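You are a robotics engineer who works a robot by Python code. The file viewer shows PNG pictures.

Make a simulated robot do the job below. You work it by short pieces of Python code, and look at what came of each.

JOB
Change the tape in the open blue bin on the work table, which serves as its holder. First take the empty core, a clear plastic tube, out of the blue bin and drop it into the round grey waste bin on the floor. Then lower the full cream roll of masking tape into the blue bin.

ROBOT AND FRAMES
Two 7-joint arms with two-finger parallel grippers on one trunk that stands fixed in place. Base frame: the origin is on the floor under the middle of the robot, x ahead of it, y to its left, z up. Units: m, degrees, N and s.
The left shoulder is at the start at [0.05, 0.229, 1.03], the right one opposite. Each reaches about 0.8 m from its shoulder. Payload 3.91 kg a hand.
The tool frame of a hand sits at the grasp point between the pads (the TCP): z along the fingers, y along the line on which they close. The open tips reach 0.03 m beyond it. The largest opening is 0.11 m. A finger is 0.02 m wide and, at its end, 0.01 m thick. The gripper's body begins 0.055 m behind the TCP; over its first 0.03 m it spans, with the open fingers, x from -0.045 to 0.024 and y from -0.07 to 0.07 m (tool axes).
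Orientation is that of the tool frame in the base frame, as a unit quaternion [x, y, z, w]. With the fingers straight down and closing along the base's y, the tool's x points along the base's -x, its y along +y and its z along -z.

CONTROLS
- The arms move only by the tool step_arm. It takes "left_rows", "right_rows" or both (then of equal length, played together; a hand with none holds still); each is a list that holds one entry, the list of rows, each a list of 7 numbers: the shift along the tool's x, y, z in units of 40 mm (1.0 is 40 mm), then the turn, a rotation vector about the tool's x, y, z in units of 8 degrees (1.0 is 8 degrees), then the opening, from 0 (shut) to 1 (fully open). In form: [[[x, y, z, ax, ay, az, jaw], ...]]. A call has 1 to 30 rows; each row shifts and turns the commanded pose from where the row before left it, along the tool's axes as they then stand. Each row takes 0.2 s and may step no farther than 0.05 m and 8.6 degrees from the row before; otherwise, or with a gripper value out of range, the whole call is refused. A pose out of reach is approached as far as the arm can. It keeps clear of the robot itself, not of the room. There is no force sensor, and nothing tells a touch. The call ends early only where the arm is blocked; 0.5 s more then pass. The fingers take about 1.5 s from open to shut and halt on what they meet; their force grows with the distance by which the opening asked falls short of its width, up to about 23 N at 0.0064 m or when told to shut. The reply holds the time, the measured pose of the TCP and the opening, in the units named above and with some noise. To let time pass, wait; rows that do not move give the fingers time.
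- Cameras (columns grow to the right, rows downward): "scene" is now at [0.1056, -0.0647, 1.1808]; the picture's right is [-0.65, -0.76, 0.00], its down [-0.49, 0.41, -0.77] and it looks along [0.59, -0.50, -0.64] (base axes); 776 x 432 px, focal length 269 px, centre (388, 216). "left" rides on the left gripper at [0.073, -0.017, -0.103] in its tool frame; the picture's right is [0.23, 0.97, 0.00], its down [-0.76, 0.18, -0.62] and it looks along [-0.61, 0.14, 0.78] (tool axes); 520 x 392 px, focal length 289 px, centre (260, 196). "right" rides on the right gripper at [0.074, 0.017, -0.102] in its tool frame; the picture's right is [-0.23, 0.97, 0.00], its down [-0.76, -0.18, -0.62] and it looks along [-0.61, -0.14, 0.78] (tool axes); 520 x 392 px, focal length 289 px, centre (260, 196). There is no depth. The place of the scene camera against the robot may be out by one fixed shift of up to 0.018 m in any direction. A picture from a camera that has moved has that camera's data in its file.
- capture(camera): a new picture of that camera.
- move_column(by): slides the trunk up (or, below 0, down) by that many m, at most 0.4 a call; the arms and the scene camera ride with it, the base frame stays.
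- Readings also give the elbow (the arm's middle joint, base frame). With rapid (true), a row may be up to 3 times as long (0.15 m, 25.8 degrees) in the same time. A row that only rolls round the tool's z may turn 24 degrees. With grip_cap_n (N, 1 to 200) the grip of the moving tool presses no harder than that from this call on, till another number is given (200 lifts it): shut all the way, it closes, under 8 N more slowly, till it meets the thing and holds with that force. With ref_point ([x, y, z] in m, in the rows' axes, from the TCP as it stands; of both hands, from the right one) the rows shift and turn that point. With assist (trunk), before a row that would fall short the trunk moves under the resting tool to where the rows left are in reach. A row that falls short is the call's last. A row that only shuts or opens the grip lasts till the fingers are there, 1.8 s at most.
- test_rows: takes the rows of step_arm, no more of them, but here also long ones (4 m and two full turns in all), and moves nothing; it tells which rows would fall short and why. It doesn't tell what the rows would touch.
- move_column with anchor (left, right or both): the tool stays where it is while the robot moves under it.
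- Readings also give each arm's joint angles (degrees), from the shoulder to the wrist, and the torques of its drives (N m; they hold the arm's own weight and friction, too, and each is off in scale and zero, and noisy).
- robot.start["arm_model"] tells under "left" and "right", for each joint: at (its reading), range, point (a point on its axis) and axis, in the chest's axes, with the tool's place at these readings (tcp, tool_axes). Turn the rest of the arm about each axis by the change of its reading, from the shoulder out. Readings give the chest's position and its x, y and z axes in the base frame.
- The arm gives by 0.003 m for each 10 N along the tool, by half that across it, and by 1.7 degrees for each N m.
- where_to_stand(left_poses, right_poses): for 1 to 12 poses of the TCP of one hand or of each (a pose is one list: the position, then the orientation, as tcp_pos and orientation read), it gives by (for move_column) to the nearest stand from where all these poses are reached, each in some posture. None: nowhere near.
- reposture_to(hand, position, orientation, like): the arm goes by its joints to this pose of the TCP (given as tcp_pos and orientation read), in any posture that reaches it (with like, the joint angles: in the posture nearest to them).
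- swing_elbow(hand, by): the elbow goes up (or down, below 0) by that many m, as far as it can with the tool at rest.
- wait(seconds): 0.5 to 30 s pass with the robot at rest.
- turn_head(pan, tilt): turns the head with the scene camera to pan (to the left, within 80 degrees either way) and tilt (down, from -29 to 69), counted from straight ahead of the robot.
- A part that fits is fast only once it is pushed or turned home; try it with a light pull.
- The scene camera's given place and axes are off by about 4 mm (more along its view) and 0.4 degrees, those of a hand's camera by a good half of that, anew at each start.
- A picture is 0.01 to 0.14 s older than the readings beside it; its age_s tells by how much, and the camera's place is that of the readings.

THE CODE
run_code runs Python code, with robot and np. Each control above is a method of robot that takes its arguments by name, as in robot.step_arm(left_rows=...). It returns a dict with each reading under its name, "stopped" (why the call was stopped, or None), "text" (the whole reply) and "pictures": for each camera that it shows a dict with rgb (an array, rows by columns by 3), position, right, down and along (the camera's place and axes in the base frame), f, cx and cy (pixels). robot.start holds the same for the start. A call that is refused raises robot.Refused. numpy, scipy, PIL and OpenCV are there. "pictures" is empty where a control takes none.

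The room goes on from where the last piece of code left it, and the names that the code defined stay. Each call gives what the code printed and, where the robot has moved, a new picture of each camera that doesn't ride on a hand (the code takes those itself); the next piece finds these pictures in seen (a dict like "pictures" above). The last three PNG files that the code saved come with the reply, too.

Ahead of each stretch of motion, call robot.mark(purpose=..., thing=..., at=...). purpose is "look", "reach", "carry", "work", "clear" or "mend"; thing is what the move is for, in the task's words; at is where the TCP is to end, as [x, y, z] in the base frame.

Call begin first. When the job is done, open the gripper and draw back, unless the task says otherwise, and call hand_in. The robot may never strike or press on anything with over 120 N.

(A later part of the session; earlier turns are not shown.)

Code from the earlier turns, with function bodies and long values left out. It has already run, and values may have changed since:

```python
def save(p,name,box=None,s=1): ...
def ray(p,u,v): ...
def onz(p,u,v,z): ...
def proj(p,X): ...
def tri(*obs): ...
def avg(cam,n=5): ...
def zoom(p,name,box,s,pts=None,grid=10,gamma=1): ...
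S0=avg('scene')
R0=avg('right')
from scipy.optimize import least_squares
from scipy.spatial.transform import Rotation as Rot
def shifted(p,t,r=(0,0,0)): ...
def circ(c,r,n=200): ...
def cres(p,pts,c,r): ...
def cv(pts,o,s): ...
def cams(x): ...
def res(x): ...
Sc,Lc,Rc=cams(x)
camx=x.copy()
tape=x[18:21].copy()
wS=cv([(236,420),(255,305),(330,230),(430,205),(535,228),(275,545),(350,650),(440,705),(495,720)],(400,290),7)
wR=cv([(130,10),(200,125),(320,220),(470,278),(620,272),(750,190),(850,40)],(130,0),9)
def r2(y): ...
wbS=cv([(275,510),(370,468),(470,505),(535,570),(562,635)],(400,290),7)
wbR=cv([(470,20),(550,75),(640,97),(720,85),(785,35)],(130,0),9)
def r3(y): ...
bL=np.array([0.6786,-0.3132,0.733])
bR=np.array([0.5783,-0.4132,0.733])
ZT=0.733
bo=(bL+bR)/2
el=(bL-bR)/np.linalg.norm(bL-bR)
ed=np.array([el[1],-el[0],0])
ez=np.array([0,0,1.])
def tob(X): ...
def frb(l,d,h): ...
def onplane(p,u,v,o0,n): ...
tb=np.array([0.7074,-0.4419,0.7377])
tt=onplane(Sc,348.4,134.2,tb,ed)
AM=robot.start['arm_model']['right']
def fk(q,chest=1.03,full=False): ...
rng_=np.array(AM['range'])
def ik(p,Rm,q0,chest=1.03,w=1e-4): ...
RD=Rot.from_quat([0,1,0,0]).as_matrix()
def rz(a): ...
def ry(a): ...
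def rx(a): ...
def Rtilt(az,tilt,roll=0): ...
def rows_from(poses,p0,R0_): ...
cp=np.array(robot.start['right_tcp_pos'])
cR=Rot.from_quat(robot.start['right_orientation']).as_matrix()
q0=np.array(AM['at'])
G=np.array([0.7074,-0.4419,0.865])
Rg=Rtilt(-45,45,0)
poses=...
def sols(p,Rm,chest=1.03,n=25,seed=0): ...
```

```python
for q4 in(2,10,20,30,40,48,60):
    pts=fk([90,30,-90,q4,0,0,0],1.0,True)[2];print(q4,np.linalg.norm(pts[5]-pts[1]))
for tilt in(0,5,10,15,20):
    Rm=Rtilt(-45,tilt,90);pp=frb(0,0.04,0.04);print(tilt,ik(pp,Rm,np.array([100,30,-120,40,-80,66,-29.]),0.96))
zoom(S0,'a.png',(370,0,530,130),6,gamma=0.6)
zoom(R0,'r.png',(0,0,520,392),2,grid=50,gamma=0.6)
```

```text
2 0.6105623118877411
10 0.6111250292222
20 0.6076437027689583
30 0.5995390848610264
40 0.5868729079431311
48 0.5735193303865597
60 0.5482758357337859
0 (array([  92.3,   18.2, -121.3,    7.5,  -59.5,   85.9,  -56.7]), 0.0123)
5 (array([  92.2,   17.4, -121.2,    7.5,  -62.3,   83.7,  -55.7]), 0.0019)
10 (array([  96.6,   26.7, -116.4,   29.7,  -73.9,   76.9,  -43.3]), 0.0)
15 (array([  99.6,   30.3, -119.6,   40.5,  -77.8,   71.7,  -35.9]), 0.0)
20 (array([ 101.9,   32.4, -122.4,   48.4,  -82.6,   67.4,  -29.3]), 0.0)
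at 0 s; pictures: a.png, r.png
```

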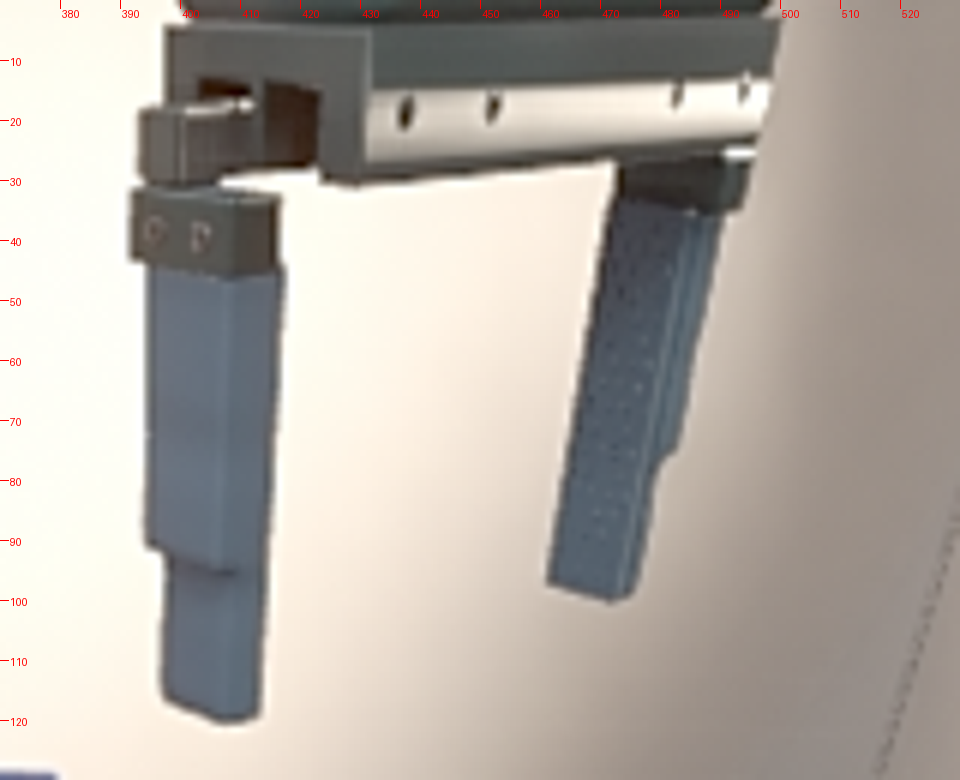

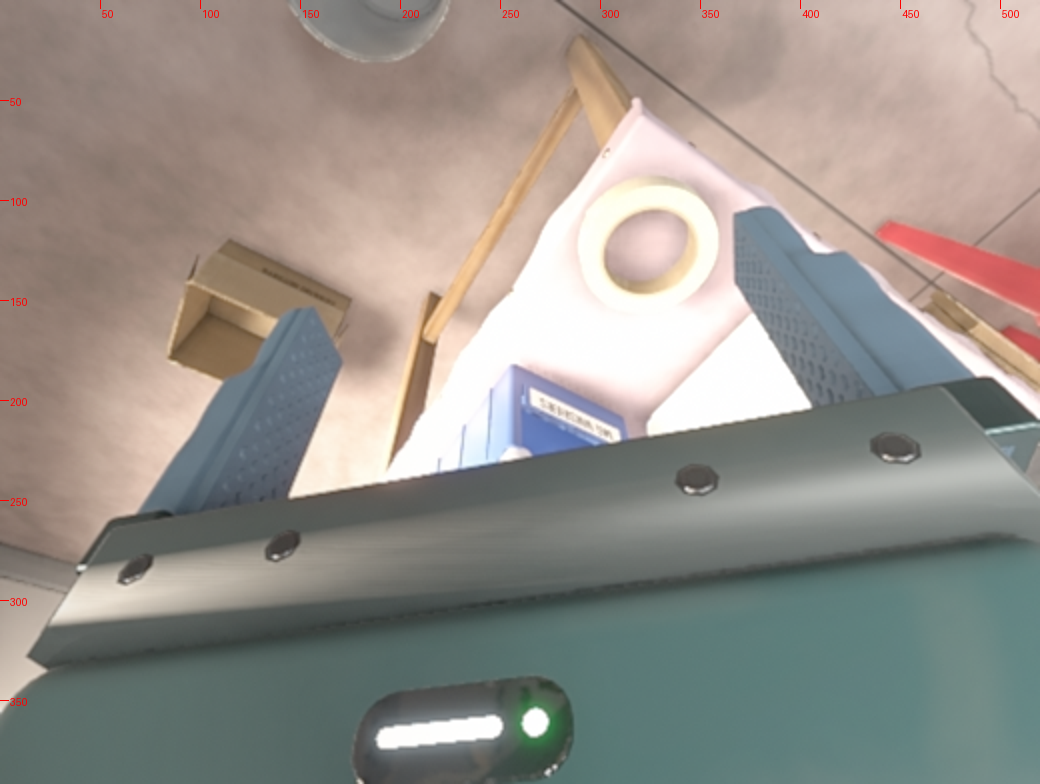

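```python
def devi(qa,qb):
    ps=np.array([fk(qa+(qb-qa)*t)[0] for t in np.linspace(0,1,11)]);a,b=ps[0],ps[-1];u=(b-a)/np.linalg.norm(b-a)
    d=ps-a;return np.max(np.linalg.norm(d-np.outer(np.clip(d@u,0,np.linalg.norm(b-a)),u),axis=1)),ps
for roll in(0,180):
  Rg=Rtilt(-45,45,roll);pre=G-0.10*Rg[:,2]
  for seed in([80,35,-60,70,30,-70,57],[100,35,-115,70,67,-60,70],[80,35,-60,70,-150,70,-123],[100,35,-115,70,-113,60,-110],[65,20,-20,70,0,-80,40]):
    s=np.array(seed,float)
    if roll: s[6]=s[6]-180 if s[6]>0 else s[6]+180
    q,e=ik(pre,Rg,s);dv,ps=devi(q0,q);print(roll,q,e,round(dv,3),ps[5],ps[:,2].min().round(3))
for az in(-120,-90,-60,-30,0):
  for tilt in (20,45):
    print(az,tilt,ik(np.array([0.232,-0.535,0.45]),Rtilt(az,tilt,0),np.array([10,60,-80,80,-140,45,-60.]),1.0))
```

```text
0 [ 78.   39.4 -60.7  71.5  31.4 -90.1  65.6] 0.0 0.242 [ 0.5464 -0.5187  1.194 ] 0.936
0 [ 109.    40.2 -115.7   71.5   63.   -72.    82.4] 0.0 0.151 [ 0.5725 -0.4605  1.1158] 0.924
0 [  78.    39.3  -60.7   71.5 -148.6   90.1 -114.4] 0.0 0.207 [ 0.4288 -0.5475  0.9358] 0.876
0 [ 109.    40.1 -115.7   71.5 -117.    72.   -97.6] 0.0 0.179 [ 0.4423 -0.4828  0.8865] 0.837
0 [ 61.2  22.  -19.2  71.5  -2.2 -96.   43.2] 0.0 0.3 [ 0.5152 -0.5541  1.237 ] 0.935
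180 [  78.    39.4  -60.7   71.5   31.4  -90.1 -114.4] 0.0 0.242 [ 0.5464 -0.5188  1.194 ] 0.936
180 [ 109.    40.1 -115.7   71.5   63.   -72.   -97.6] 0.0 0.151 [ 0.5727 -0.4602  1.1157] 0.924
180 [  78.    39.3  -60.7   71.5 -148.6   90.1   65.6] 0.0 0.207 [ 0.4287 -0.5475  0.9358] 0.876
180 [ 109.    40.1 -115.7   71.5 -117.    72.    82.4] 0.0 0.179 [ 0.4423 -0.4828  0.8865] 0.837
180 [  61.3   22.   -19.2   71.5   -2.2  -96.  -136.8] 0.0 0.3 [ 0.515  -0.5542  1.2375] 0.936
-120 20 (array([  14.8,   67.9,  -68.8,   78.9, -128.2,   53. ,  -31.5]), 0.0)
-120 45 (array([  20.3,   55.2,  -72.5,   70.8, -143.9,   79.2,  -23.3]), 0.0)
-90 20 (array([  12.9,   71. ,  -72.6,   84.4, -142.5,   44.4,  -45.3]), 0.0)
-90 45 (array([  19.4,   61.1,  -83.9,   82.5, -164. ,   70.3,  -25.6]), 0.0)
-60 20 (array([  10.6,   74. ,  -75.7,   86.5, -157. ,   32.7,  -59.2]), 0.0)
-60 45 (array([  56.3,   51.4, -147. ,   84.4, -164. ,   60.7,  -10.3]), 0.0335)
-30 20 (array([  -6. ,   74.6,  -58.9,   84.6, -164. ,   19.3,  -85.6]), 0.0)
-30 45 (array([ -36.3,   23.6,   18.5,   82.9, -163.9,   12.8, -156.1]), 0.0)
0 20 (array([   3.4,   76.6,  -72.3,   79.3, -162.9,    2.3, -111.1]), 0.0)
0 45 (array([ -38.1,   52.7,   -9.9,   71.5, -162.6,  -14.9, -143.6]), 0.0)
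at 0 s; pictures: none, as the robot has not moved
```

```python
G=np.array([0.7074,-0.4419,0.863])
Rg=Rtilt(-45,45,180);pre=G-0.14*Rg[:,2]
q,e=ik(pre,Rg,np.array([108,40,-112,75,60,-75,-97.]));print(q,e,devi(q0,q))
fl=lambda a:[float(v) for v in a]
quat=lambda Rm:fl(Rot.from_matrix(Rm).as_quat())
robot.mark(purpose='reach',thing='empty core (clear plastic tube)',at=fl(G))
r=robot.reposture_to(hand='right',position=fl(pre),orientation=quat(Rg),like=fl(q))
print(r['text'])
R1=avg('right',3);L1=avg('left',3);S1=avg('scene',3)
zoom(R1,'r.png',(0,0,520,392),2.2,grid=50)
zoom(L1,'l.png',(0,0,520,392),2,grid=50)
zoom(S1,'a.png',(280,0,480,215),5,grid=20)
```

```text
[ 110.1   42.2 -110.3   78.    61.1  -79.2  -96.5] 0.0 (np.float64(0.16540066819693977), array([[ 0.3237, -0.3448,  1.1023],
       [ 0.3562, -0.3376,  1.1069],
       [ 0.3992, -0.3459,  1.1343],
       [ 0.4479, -0.3774,  1.1629],
       [ 0.5023, -0.4208,  1.1699],
       [ 0.5626, -0.4531,  1.1457],
       [ 0.6215, -0.4568,  1.0968],
       [ 0.6658, -0.4321,  1.0389],
       [ 0.6837, -0.3966,  0.9879],
       [ 0.6726, -0.3729,  0.958 ],
       [ 0.6373, -0.3723,  0.9614]]))
t: 4.7
left_tcp_pos: [0.46, -0.0304, 1.1521]
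left_orientation: [0.0, 1.0, 0.0, 0.0]
left_gripper_width: 0.1102
left_joint angles: [124.7, -4.2, -84.0, 45.9, -65.4, 115.3, -122.4]
left_joint torques: [17.96, 4.1, 3.99, -1.07, -0.04, 0.04, 0.14]
left_elbow: [0.302, 0.1855, 1.2063]
right_tcp_pos: [0.6381, -0.3721, 0.9626]
right_orientation: [0.854, -0.353, 0.353, 0.147]
right_gripper_width: 0.1101
right_joint angles: [108.5, 42.5, -107.3, 77.7, 59.7, -80.6, -97.6]
right_joint torques: [14.68, -1.52, 5.84, -1.24, -0.62, 0.07, -0.02]
right_elbow: [0.2787, -0.4259, 1.1013]
trunk travel left (down, up): [-0.25, 0.253]
chest position: [0.001, -0.0008, 1.0289]
chest axes: [[1.0, 0.0, 0.0002], [0.0, 1.0, 0.0001], [-0.0002, -0.0001, 1.0]]
head pan, tilt: [-40.3, 39.7]
at 5 s; pictures: scene, r.png, l.png, a.png
```

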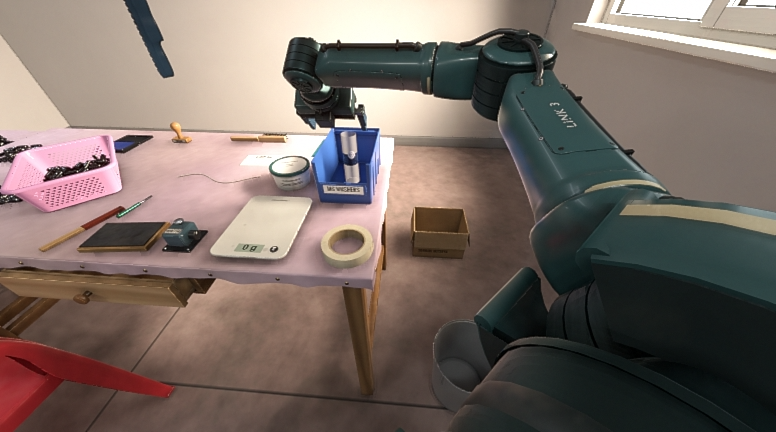

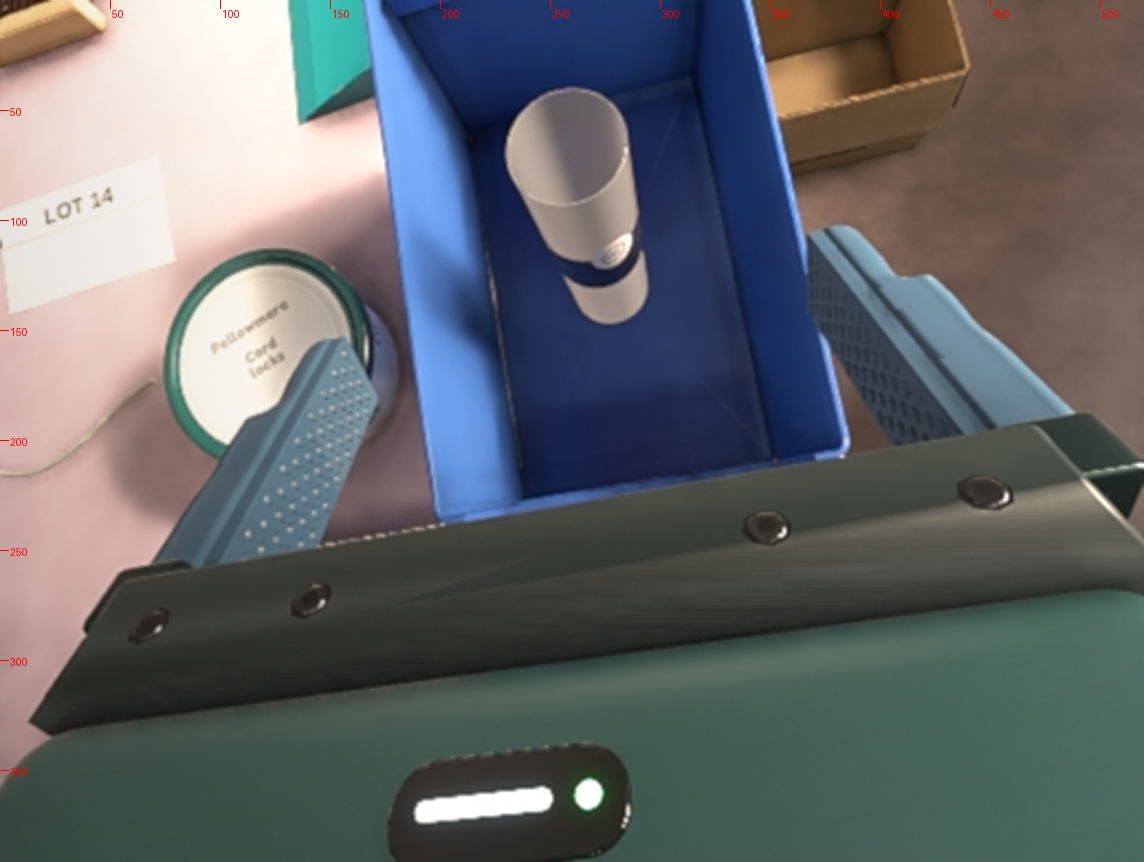

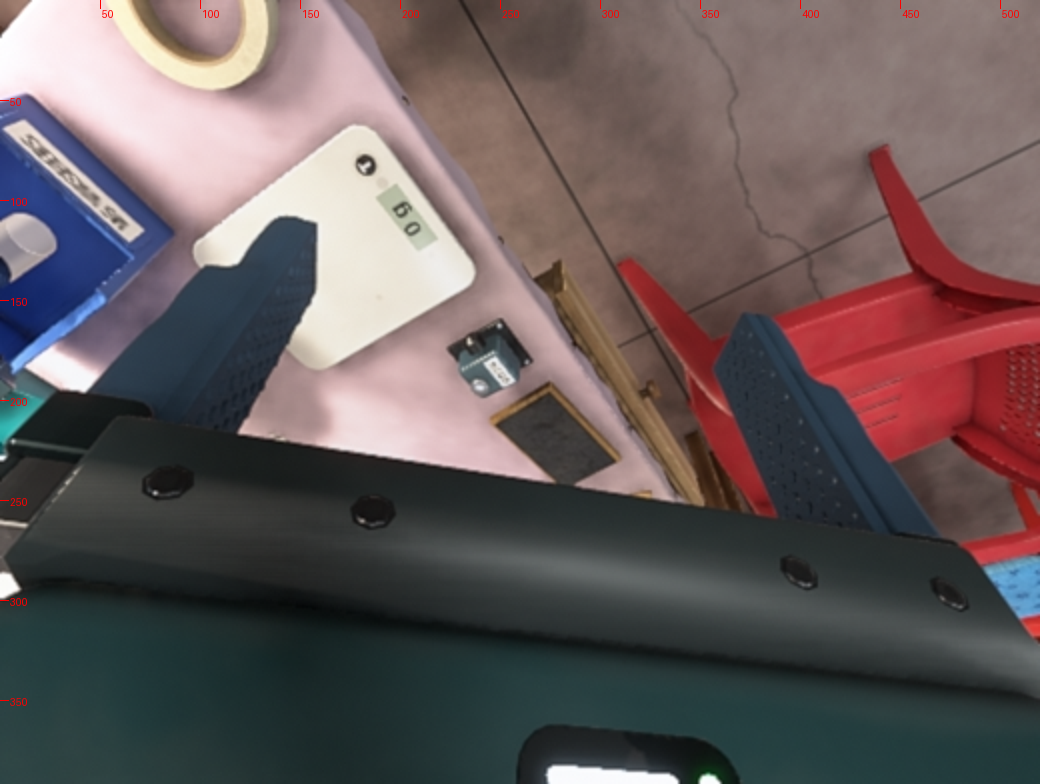

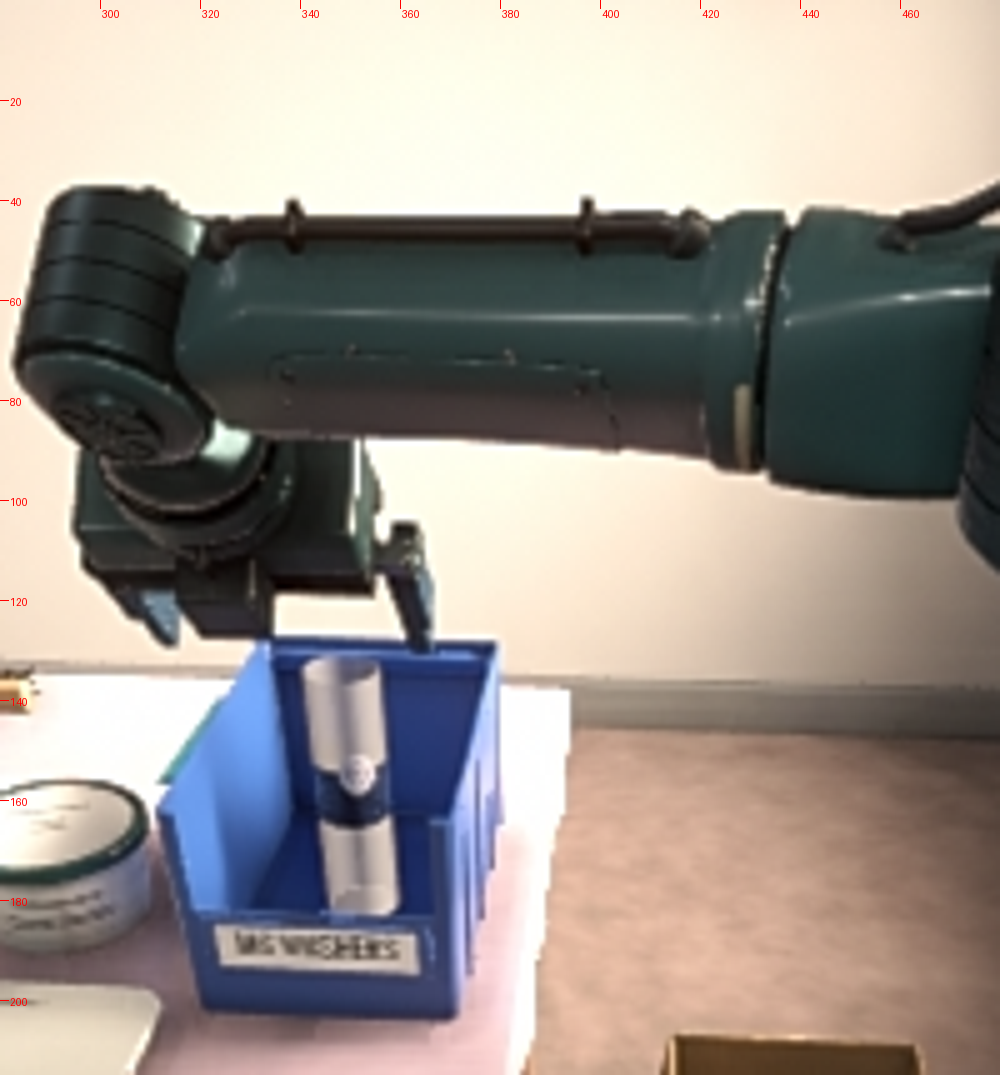

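```python
top=cv([(506,152),(523,110),(570,87),(610,99),(629,138),(612,183),(565,205),(522,190)],(0,0),2.2)
bot=cv([(575,303),(608,324),(640,308),(648,282)],(0,0),2.2)
def r4(y): return cres(R1,top,y[:3],y[3])+list((proj(Sc,y[:3])-[348.4,134.2]))
g=least_squares(r4,[0.707,-0.442,0.885,0.021]);print(g.x,tob(g.x[:3]),g.fun)
g5=least_squares(lambda y:cres(R1,bot,np.r_[y,0.738],g.x[3]),[0.707,-0.442]);print(g5.x,g5.fun)
for k,pt,h in(('wall top L front',(440,521),.124),('wall top L mid',(400,250),.124),('wall top L back',(368,5),.124),('wall top R front',(849,450),.124),('wall top R mid',(800,220),.124),('wall top R back',(753,5),.124),
  ('floor L back',(470,138),.004),('floor R back',(692,76),.004),('floor L',(520,468),.004),('floor R',(772,455),.004)):
    print(k,tob(onz(R1,pt[0]/2.2,pt[1]/2.2,ZT+h)))
print(tri((Sc,338,162.2),(R1,470/2.2,138/2.2)),tri((Sc,370.2,165),(R1,848/2.2,456/2.2)),tri((Sc,311.5,162),(R1,441/2.2,523/2.2)))
zoom(R1,'r.png',(150,0,400,250),4.5,grid=20,gamma=0.7)
```

```text
[ 0.7077 -0.4452  0.8849  0.021 ] [-0.0018  0.114   0.1519] [ 0.0887 -0.1976 -0.1025  0.2333  0.09    0.0314 -0.2213  0.0627  1.0476 -0.1956]
[ 0.707  -0.4441] [ 0.3793 -0.0659 -0.0669  0.3901]
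wall top L front [ 0.0709 -0.003   0.124 ]
wall top L mid [0.0723 0.1048 0.124 ]
wall top L back [0.0719 0.2126 0.124 ]
wall top R front [-0.0773 -0.0019  0.124 ]
wall top R mid [-0.0776  0.0818  0.124 ]
wall top R back [-0.0775  0.1676  0.124 ]
floor L back [0.0657 0.2225 0.004 ]
floor R back [-0.0685  0.2259  0.004 ]
floor L [0.0658 0.021  0.004 ]
floor R [-0.0705  0.0048  0.004 ]
(array([ 0.8326, -0.4709,  0.7391]), [0.0033, 0.0033]) (array([ 0.5724, -0.4131,  0.8586]), [0.0013, 0.0013]) (array([ 0.676 , -0.31  ,  0.8593]), [0.0014, 0.0014])
at 5 s; pictures: r.png
```

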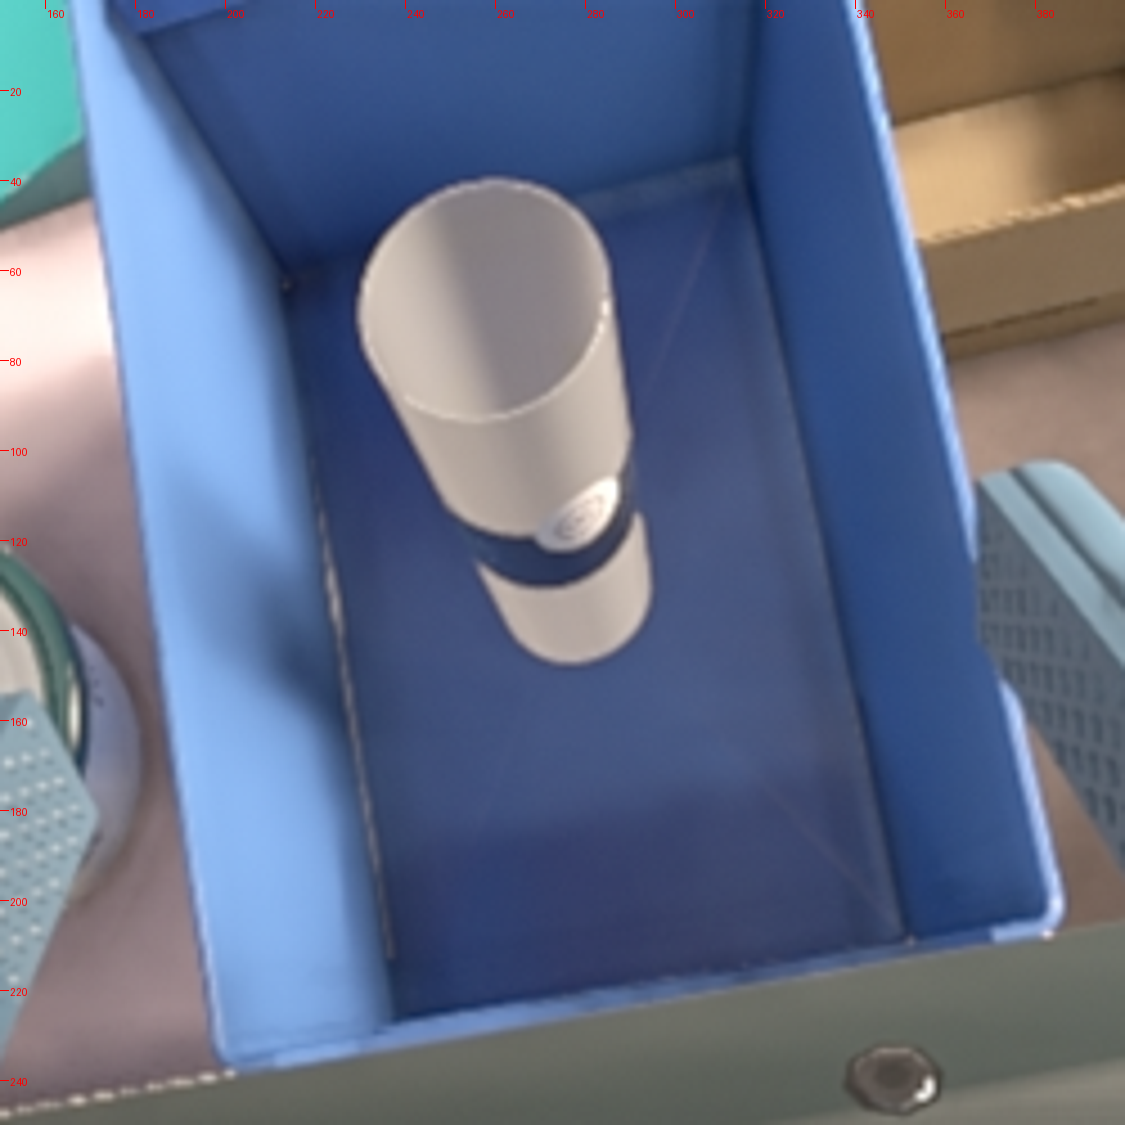

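```python
from scipy.interpolate import PchipInterpolator
from scipy.spatial.transform import Slerp
cp=pre.copy();cR=Rg.copy();cj=1.0
def path(wps,v=0.036,w=7.0,jaw=None,start=None,ease=True,nmin=2):
    """smooth poses through waypoints [(p,R,jaw)]"""
    s0=start or (cp,cR,cj)
    W=[s0]+list(wps);ps=np.array([np.asarray(x[0],float) for x in W]);Rs=Rot.from_matrix([x[1] for x in W]);js=np.array([x[2] for x in W],float)
    seg=[max(np.linalg.norm(ps[i+1]-ps[i])/v,np.degrees((Rs[i].inv()*Rs[i+1]).magnitude())/w,1e-3) for i in range(len(W)-1)]
    s=np.r_[0,np.cumsum(seg)]
    fp=PchipInterpolator(s,ps) if len(W)>2 else (lambda t:ps[0]+np.outer(t/s[-1],ps[1]-ps[0]))
    n=max(nmin,int(np.ceil(s[-1]))+(2 if ease else 0))
    while True:
        st=np.ones(n)
        if ease and n>=4: st[0]=0.55;st[-1]=0.3;st[-2]=0.7
        t=np.clip(np.cumsum(st)/st.sum()*s[-1],0,s[-1])
        out=list(zip(fp(t),Slerp(s,Rs)(t).as_matrix(),np.interp(t,s,js)))
        rw=np.array(rows_from(out,s0[0],s0[1]))
        if np.linalg.norm(rw[:,:3],axis=1).max()<1.22 and np.linalg.norm(rw[:,3:6],axis=1).max()<1.05: return out
        n+=1
def test(poses): print(len(poses),robot.test_rows(right_rows=[rows_from(poses,cp,cR)])['text'])
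def go(poses,**kw):
    global cp,cR,cj,last
    for i in range(0,len(poses),30):
        ch=poses[i:i+30]
        last=r=robot.step_arm(right_rows=[rows_from(ch,cp,cR)],**kw)
        cp,cR,cj=np.array(ch[-1][0]),ch[-1][1],ch[-1][2]
        mp=np.array(r['right_tcp_pos']);mR=Rot.from_quat(r['right_orientation']).as_matrix()
        ep=mp-cp;ea=np.degrees(Rot.from_matrix(mR@cR.T).as_rotvec())
        print('t',r['t'],'pos',mp,'err',ep,ea.round(1),'w',r['right_gripper_width'],'q',r['right_joint angles'],'chest',r['chest position'][2],'stopped',r['stopped'])
        if r['stopped'] or np.linalg.norm(ep)>0.008:
            print(r['text']);cp,cR=mp,mR;return False
    return True
G=np.array([0.7074,-0.4445,0.862])
ps=path([(G-0.07*Rg[:,2],Rg,0.66),(G,Rg,0.66)],v=0.025)
test(ps)
ok=go(ps)
R2=avg('right',2);zoom(R2,'r.png',(0,0,520,392),2,grid=50)
```

```text
8 every row is in reach
t 6.8 pos [ 0.7086 -0.4447  0.8595] err [ 0.0012 -0.0002 -0.0025] [ 0.1  0.4 -0.2] w 0.0727 q [92.9, 33.8, -106.1, 45.5, 59.8, -60.2, -109.7] chest 1.0289 stopped None
at 7 s; pictures: scene, r.png
```

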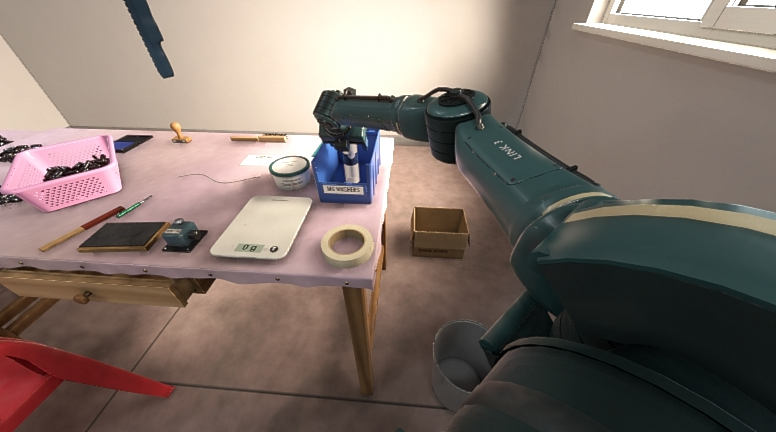

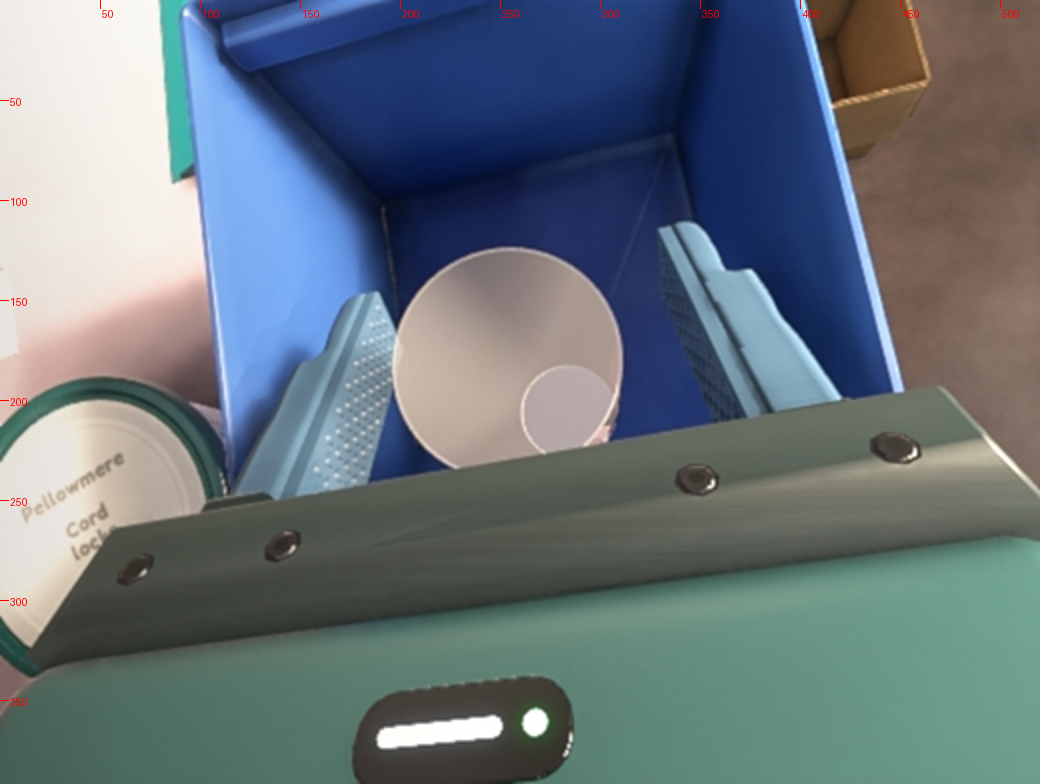

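```python
top2=cv([(394,370),(430,283),(510,247),(585,276),(623,360),(430,448)],(0,0),2)
g=least_squares(lambda y:cres(R2,top2,np.r_[y,0.885],0.021),[0.707,-0.444]);print(g.x,g.fun)
if np.linalg.norm(g.x-cp[:2])<0.005:
    go([(cp,cR,0.0)],grip_cap_n=12)
S2=avg('scene',3);R3=avg('right',2);zoom(R3,'r.png',(0,0,520,392),2,grid=50)
# waste bin again with the floor at z=0
def r5(y): return cres(Sc,wS,y[:3],y[3])+cres(Rc,wR,y[:3],y[3])+cres(Sc,wbS,np.r_[y[:2],0.006],y[4])+cres(Rc,wbR,np.r_[y[:2],0.006],y[4])
g=least_squares(r5,[0.23,-0.54,0.26,0.12,0.1]);print(g.x,np.round(g.fun,1))
W=np.array([0.230,-0.533,0.40])
Rw=Rtilt(-60,40,180)
ps=path([(G+[-0.012,0.012,0.075],Rg,0),(G+[-0.045,0.0,0.16],Rg,0),(np.array([0.52,-0.56,1.01]),Rtilt(-52,43,180),0),(np.array([0.33,-0.63,0.86]),Rtilt(-60,40,180),0),(np.array([0.25,-0.57,0.62]),Rw,0),(W,Rw,0)],v=0.042)
test(ps)
q=np.array(last['right_joint angles'])
for a,b,_ in ps[::2]:
    q,e=ik(a,b,q);pts=fk(q,1.03,True)[2];print(a,tob(a),q,e,pts[3],pts[5])
```

```text
[ 0.7061 -0.4452] [-0.4214 -0.805   0.1697 -0.8299 -1.1242 -1.3053]
t 8.5 pos [ 0.7082 -0.4446  0.861 ] err [ 0.0008 -0.0001 -0.001 ] [-0.2  0.  -0. ] w 0.0408 q [93.0, 34.1, -106.2, 46.4, 59.2, -60.3, -109.0] chest 1.0289 stopped None
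[ 0.2328 -0.5361  0.2481  0.1206  0.0926] [-1.1 -0.6 -0.6 -0.4 -0.4 -1.1  0.4  0.5  0.4  0.2  1.2  0.4  0.1  0.2 -0.3  0.2 -1.4 -1.4 -1.5 -0.6 -0.3  0.4  0.6  0.8  1.3  0.8]
28 every row is in reach
[ 0.7052 -0.4388  0.8844] [0.001  0.1077 0.1514] [  95.4   34.9 -105.9   48.8   59.6  -62.8 -109.3] 0.0 [ 0.3145 -0.3906  1.0494] [ 0.6101 -0.3446  1.0189]
[ 0.6881 -0.4339  0.9683] [-0.0077  0.0922  0.2353] [ 104.3   37.9 -104.4   55.3   61.5  -71.5 -112.5] 0.0 [ 0.2998 -0.4041  1.0885] [ 0.593  -0.3393  1.1029]
[ 0.6531 -0.4498  1.0219] [-0.0437  0.0787  0.2889] [ 111.1   44.  -103.5   63.5   62.4  -78.2 -114.2] 0.0 [ 0.2723 -0.4303  1.1107] [ 0.5596 -0.3542  1.1566]
[ 0.5912 -0.5041  1.018 ] [-0.1258  0.0735  0.285 ] [ 114.5   57.6 -104.1   76.8   60.8  -81.7 -113.1] 0.0 [ 0.2181 -0.4803  1.1012] [ 0.5043 -0.4052  1.1546]
[ 0.5216 -0.5592  1.0102] [-0.2141  0.0633  0.2772] [ 117.7   71.6 -103.9   87.4   58.8  -84.8 -115.1] 0.0 [ 0.1552 -0.517   1.0797] [ 0.4416 -0.4573  1.1491]
[ 0.4538 -0.5913  0.9826] [-0.2847  0.0383  0.2496] [ 118.6   85.  -103.7   98.2   56.1  -86.6 -115.8] 0.0 [ 0.093  -0.5361  1.048 ] [ 0.38   -0.4878  1.1236]
[ 0.3859 -0.6177  0.9283] [-0.3515  0.009   0.1953] [ 116.5   99.3 -105.3  107.6   52.2  -83.6 -115.8] 0.0 [ 0.0246 -0.538   1.0114] [ 0.3181 -0.5128  1.0716]
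[ 0.3337 -0.6299  0.8659] [-0.397  -0.0193  0.1329] [ 113.3  109.9 -110.2  113.1   47.2  -77.4 -113.3] 0.0 [-0.0279 -0.5268  0.9889] [ 0.2719 -0.5241  1.0113]
[ 0.2997 -0.6211  0.7997] [-0.4149 -0.0495  0.0667] [ 110.6  116.3 -119.4  116.9   39.   -69.1 -107.3] 0.0 [-0.0605 -0.5146  0.9779] [ 0.2384 -0.5157  0.9452]
[ 0.2723 -0.5983  0.7221] [-0.4182 -0.0849 -0.0109] [ 111.8  119.  -135.6  117.9   25.5  -61.7  -96.2] 0.0 [-0.0728 -0.5069  0.9654] [ 0.2112 -0.4927  0.8678]
[ 0.2534 -0.5748  0.6412] [-0.415  -0.115  -0.0918] [  95.   101.5 -146.9  113.     9.4  -53.3  -59.6] 0.0 [ 0.0006 -0.5349  1.0088] [ 0.1923 -0.469   0.7868]
[ 0.2421 -0.5589  0.5624] [-0.4118 -0.1342 -0.1706] [  71.5   78.3 -146.3  102.4   -0.4  -53.3  -24.9] 0.0 [ 0.1146 -0.5303  0.9908] [ 0.1807 -0.4529  0.7079]
[ 0.2335 -0.545   0.482 ] [-0.4081 -0.1501 -0.251 ] [  53.4   61.6 -141.6   86.9   -1.7  -53.    -8.3] 0.0 [ 0.1677 -0.4957  0.923 ] [ 0.1731 -0.4394  0.6277]
[ 0.2301 -0.5347  0.4124] [-0.4032 -0.1598 -0.3206] [  40.7   48.7 -138.1   68.7    0.2  -48.7   -1. ] 0.0 [ 0.1786 -0.453   0.8576] [ 0.169  -0.4289  0.558 ]
at 9 s; pictures: scene, r.png
```

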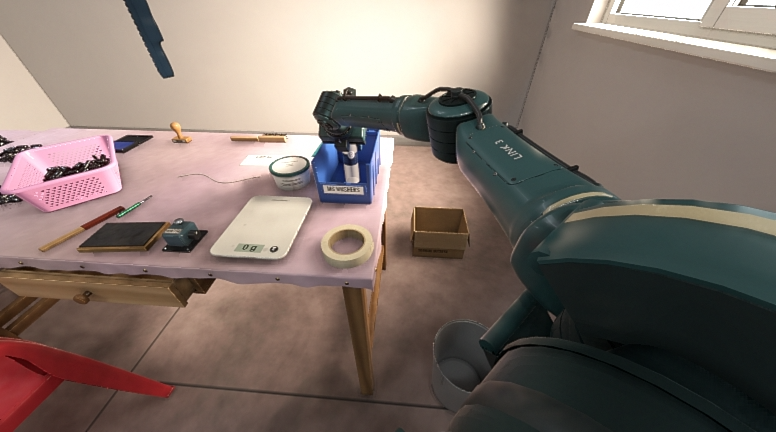

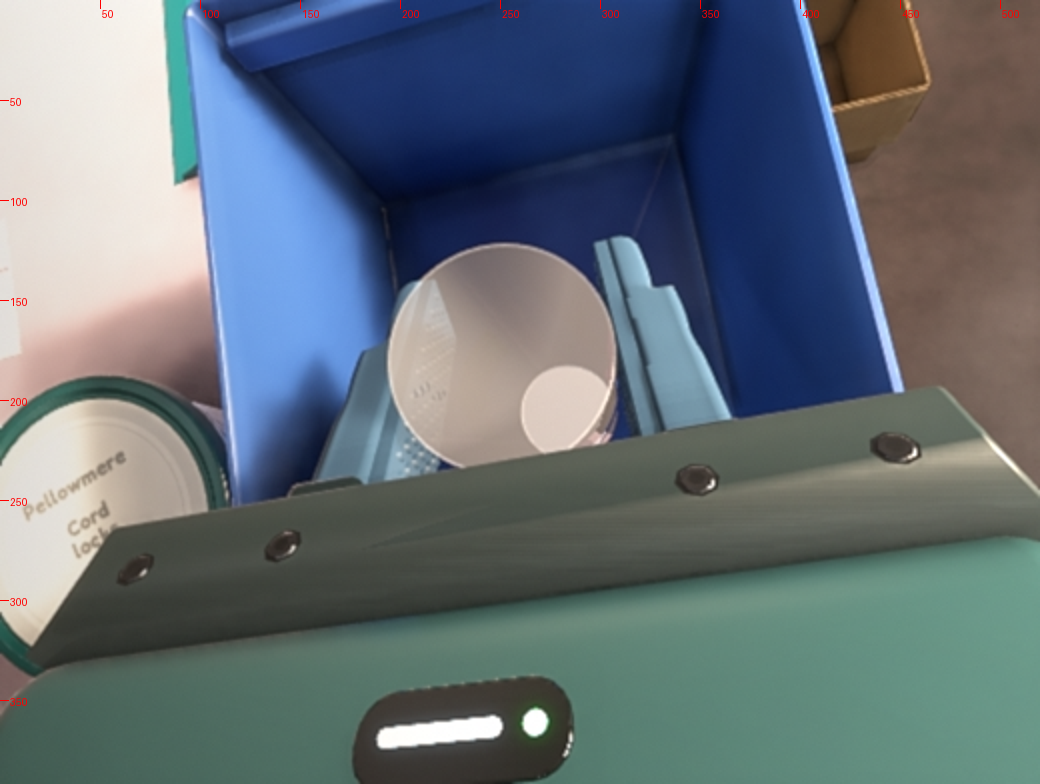

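```python
qa=np.array([111,44,-103,63,62,-78,-114.]);qb,e=ik(W,Rw,np.array([10,50,-70,70,-4,-45,-45.]));print(qb)
for t in np.linspace(0,1,7):
    a,b=fk(qa+(qb-qa)*t);print(a,tob(a),b[:,2])
Rl=Rtilt(-50,43,180)
wA=[(G+[-0.012,0.012,0.075],Rg,0),(G+[-0.04,-0.005,0.16],Rg,0),(np.array([0.57,-0.57,1.00]),Rl,0),(np.array([0.47,-0.67,0.82]),Rtilt(-56,41,180),0),(np.array([0.33,-0.64,0.58]),Rw,0),(W+[0.01,-0.01,0.07],Rw,0),(W,Rw,0)]
back=[(W+[0.04,-0.04,0.18],Rw,.4),(np.array([0.36,-0.55,0.80]),Rtilt(-45,20,225),.4),(tape-0.048*ed+[0,-0.02,0.12],Rtilt(-45,0,-90),.4),(tape-0.048*ed+[0,0,0.01],Rtilt(-45,0,-90),.4)]
for tilt in(10,13,16):
    pl=[(tape-0.048*ed+[0.02,-0.02,0.17],Rtilt(-45,5,-90),0),(frb(-0.0025,0.04,0.17),Rtilt(-45,tilt,-90),0),(frb(-0.0025,0.04,0.04),Rtilt(-45,tilt,-90),0)]
    test(wA+back+pl)
```

```text
[  2.8  52.3 -70.4  64.7 -14.4 -44.4 -34.3]
[ 0.6543 -0.4523  1.0246] [-0.0446  0.0814  0.2916] [ 0.4971 -0.5057 -0.7051]
[ 0.6581 -0.4715  0.8886] [-0.0554  0.0976  0.1556] [ 0.4476 -0.5656 -0.6927]
[ 0.6277 -0.4889  0.7558] [-0.0893  0.0885  0.0228] [ 0.4135 -0.607  -0.6787]
[ 0.5653 -0.5041  0.6341] [-0.1442  0.0552 -0.0989] [ 0.3924 -0.6279 -0.6721]
[ 0.4746 -0.5167  0.5307] [-0.2173  0.     -0.2023] [ 0.3781 -0.6267 -0.6814]
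[ 0.3607 -0.5262  0.4511] [-0.3047 -0.0736 -0.2819] [ 0.3592 -0.6026 -0.7126]
[ 0.2295 -0.5328  0.3998] [-0.4023 -0.1615 -0.3332] [ 0.321  -0.5567 -0.7662]
14 every row is in reach
14 every row is in reach
14 every row is in reach
at 9 s; pictures: scene
```

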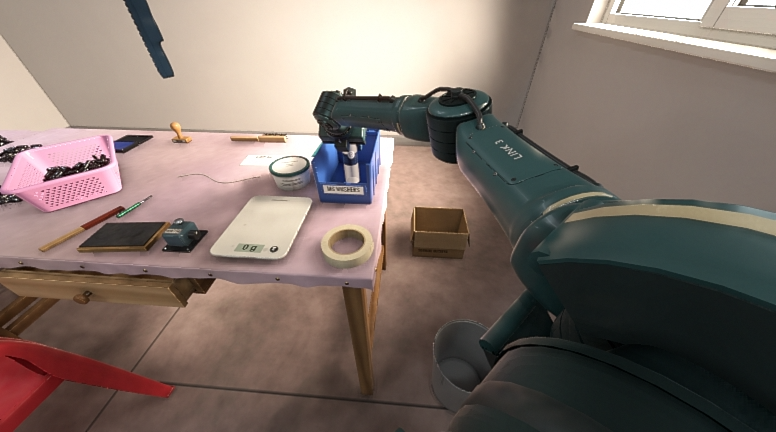

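```python
W=np.array([0.232,-0.536,0.41]);Rw=Rtilt(-60,42,180)
wA=[(G+[-0.010,0.010,0.075],Rg,0),(G+[-0.035,-0.003,0.165],Rg,0),(np.array([0.57,-0.57,1.01]),Rl,0),(np.array([0.47,-0.67,0.82]),Rtilt(-56,42,180),0),(np.array([0.33,-0.63,0.60]),Rw,0),(W,Rw,0)]
ps=path(wA,v=0.04);test(ps)
print(np.array([tob(a) for a,_,_ in ps[:13]]))
robot.mark(purpose='carry',thing='empty core (clear plastic tube)',at=fl(W))
ok=go(ps)
R4=avg('right',3);zoom(R4,'r.png',(0,0,520,392),2,grid=50,pts=proj(R4,circ([0.2328,-0.5361,0.248],0.1206,60)))
```

```text
29 every row is in reach
[[ 0.0004  0.1086  0.1501]
 [ 0.0001  0.1015  0.1881]
 [-0.0052  0.0968  0.2293]
 [-0.0159  0.0936  0.2756]
 [-0.0308  0.0903  0.294 ]
 [-0.0606  0.0908  0.2924]
 [-0.1039  0.0958  0.2888]
 [-0.1496  0.1017  0.2835]
 [-0.187   0.1052  0.2771]
 [-0.2158  0.1077  0.2632]
 [-0.2433  0.1118  0.2375]
 [-0.2688  0.1157  0.2037]
 [-0.2917  0.1175  0.1656]]
t 14.8 pos [ 0.2317 -0.5344  0.4094] err [-0.0003  0.0016 -0.0006] [ 0.1  0.3 -0.2] w 0.0408 q [31.8, 51.6, -121.6, 67.1, -3.8, -50.1, -9.5] chest 1.0293 stopped None
at 15 s; pictures: scene, r.png
```

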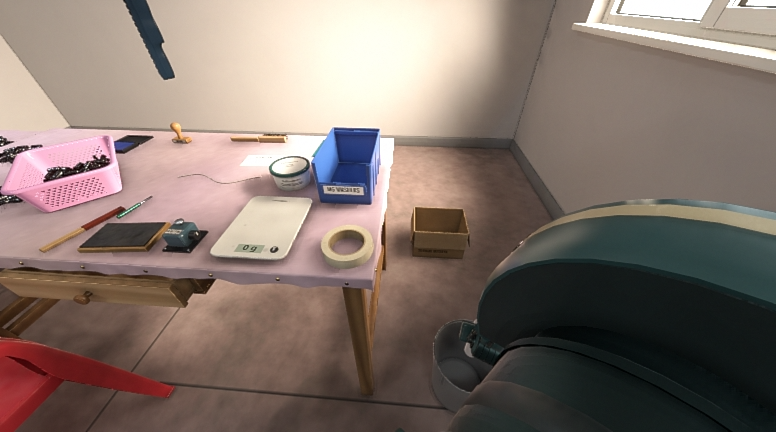

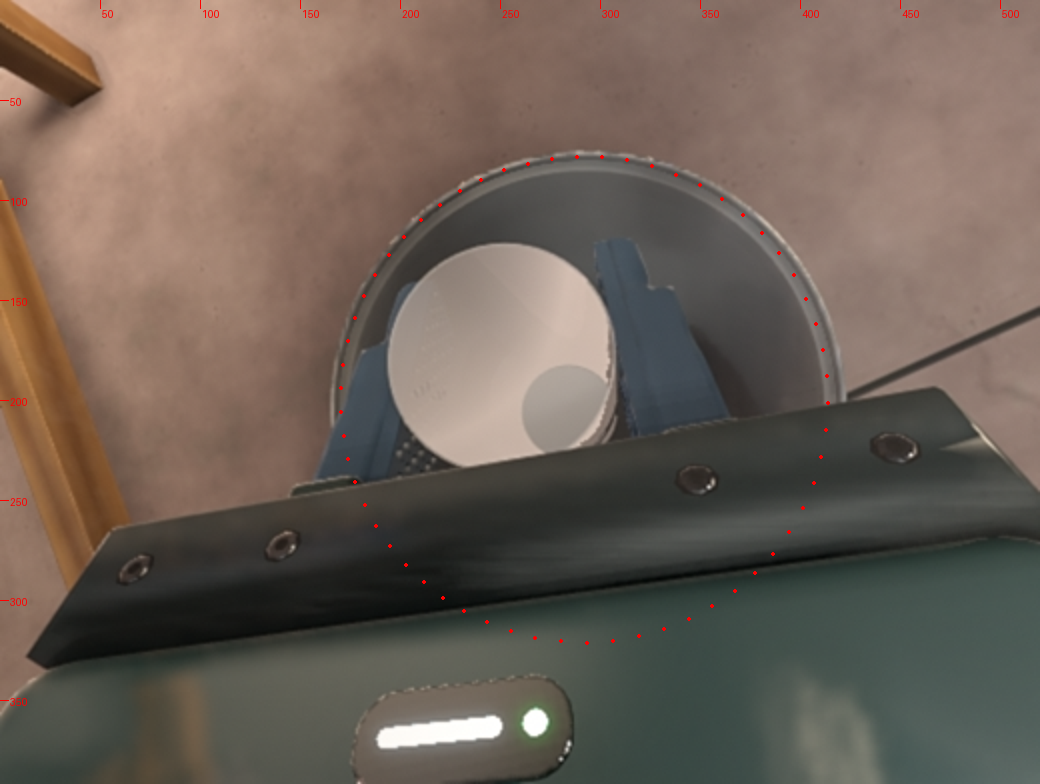

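```python
W2=W+[0,0,-0.055]
ps=path([(W2,Rw,0)],v=0.03,ease=False);test(ps)
robot.mark(purpose='carry',thing='empty core (clear plastic tube)',at=fl(W2))
ok=go(ps+[(W2,Rw,0)])
if ok:
    robot.mark(purpose='clear',thing='empty core (clear plastic tube)',at=fl(W2))
    go([(W2,Rw,0.6)])
R5=avg('right',3);zoom(R5,'r.png',(0,0,520,392),2,grid=50)
S3=avg('scene',3);zoom(S3,'a.png',(400,290,520,432),7,gamma=0.6)
```

```text
2 every row is in reach
t 15.7 pos [ 0.2328 -0.5367  0.3551] err [ 0.0008 -0.0007  0.0001] [ 0.2  0.2 -0.1] w 0.0408 q [23.7, 39.4, -119.4, 44.1, -3.5, -40.6, -5.6] chest 1.0293 stopped None
t 16.5 pos [ 0.2327 -0.5365  0.3548] err [ 0.0007 -0.0005 -0.0002] [ 0.1 -0.  -0.1] w 0.0657 q [23.5, 39.2, -119.3, 43.8, -3.7, -40.8, -5.3] chest 1.0293 stopped None
at 17 s; pictures: scene, r.png, a.png
```

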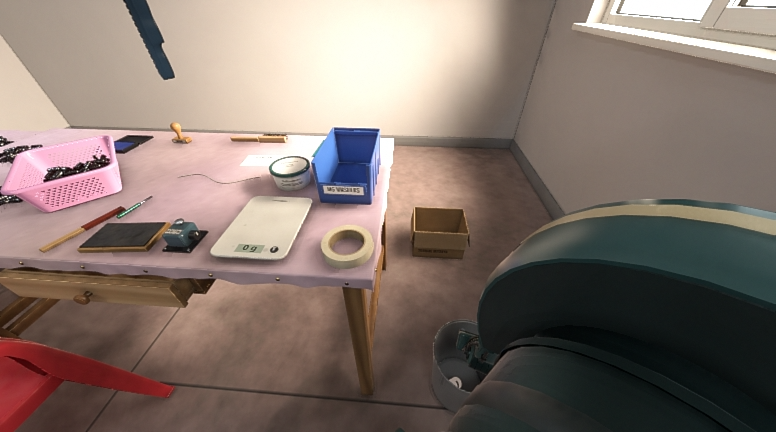

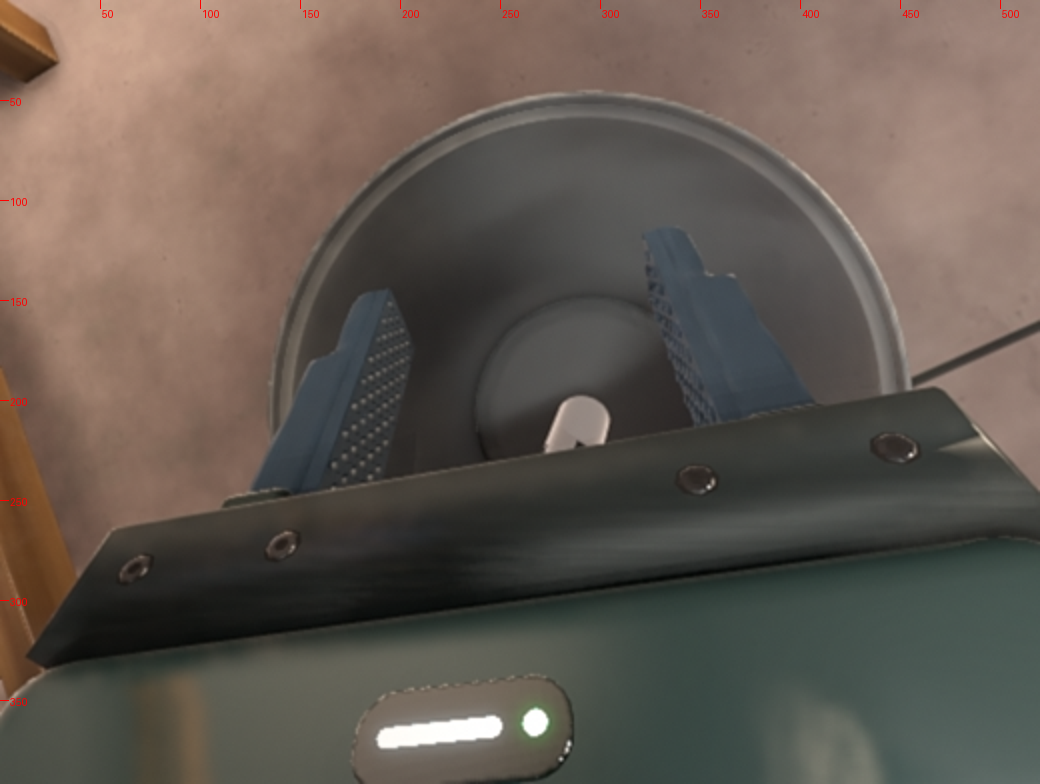

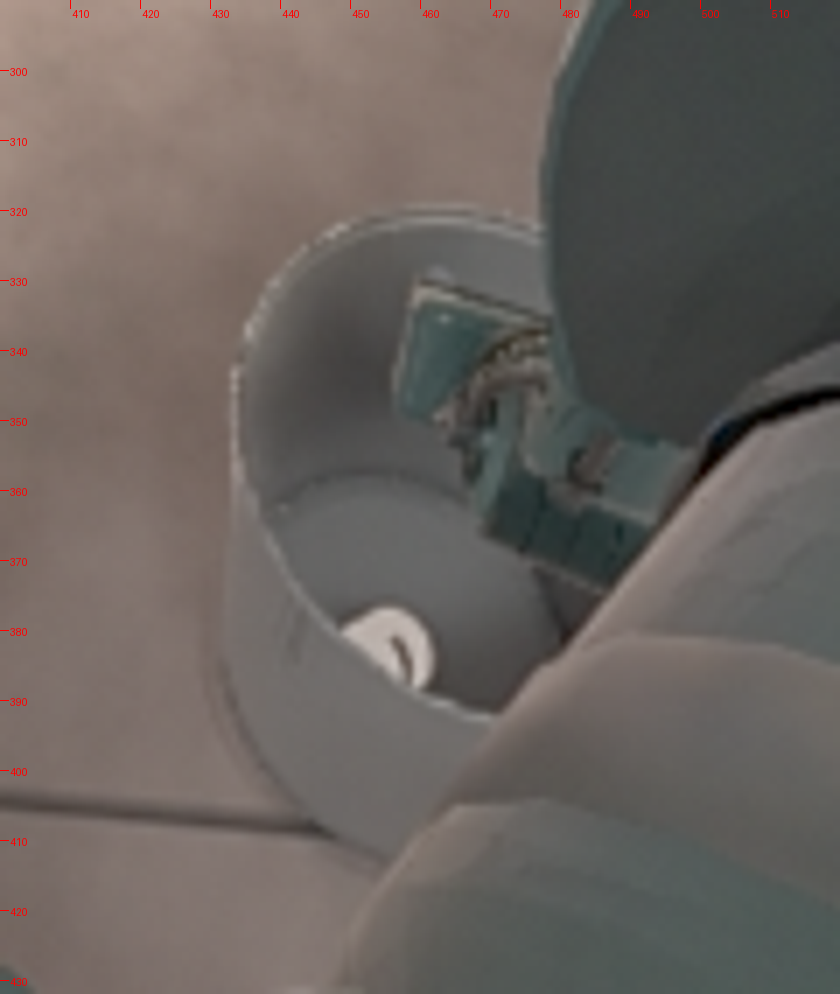

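```python
def scn(p): return shifted(p,camx[0:3],camx[3:6])
pts=[R5['position'],cp,cp+Rw@[0,0.033,0.03],cp+Rw@[0,-0.033,0.03],cp+Rw@[0.024,0.06,-0.085],cp+Rw@[0.024,-0.06,-0.085]]
print(proj(scn(S3),np.array(pts)))
zoom(S3,'a.png',(440,305,510,385),13,gamma=0.6,pts=proj(scn(S3),np.array(pts)))
pp=np.array([0.6381,-0.3721,0.9626])
pts=[R1['position']]+[pp+Rg@np.array(v) for v in([0,0.055,0.03],[0,-0.055,0.03],[-0.045,0,-0.085],[-0.045,0,-0.11],[-0.024,0.06,-0.085],[-0.024,-0.06,-0.085],[-0.024,0.055,-0.12],[-0.024,-0.055,-0.12])]
print(proj(scn(S1),np.array(pts)))
zoom(S1,'b.png',(280,55,380,140),11,gamma=0.55,pts=proj(scn(S1),np.array(pts)))
zoom(S2,'c.png',(300,80,400,170),11,gamma=0.55,pts=proj(scn(S2),np.array([R3['position']])))
```

```text
[[490.5736 322.1923]
 [475.2962 337.1166]
 [485.0955 338.0867]
 [464.1093 331.3714]
 [502.0202 343.4892]
 [458.2395 329.4805]]
[[335.0591  57.0782]
 [362.6869 124.6152]
 [316.9588 123.2503]
 [323.9309 120.3906]
 [319.9295 114.2841]
 [355.4099 110.791 ]
 [294.5983 109.1713]
 [349.1861 101.2755]
 [289.5403  99.8187]]
at 17 s; pictures: a.png, b.png, c.png
```

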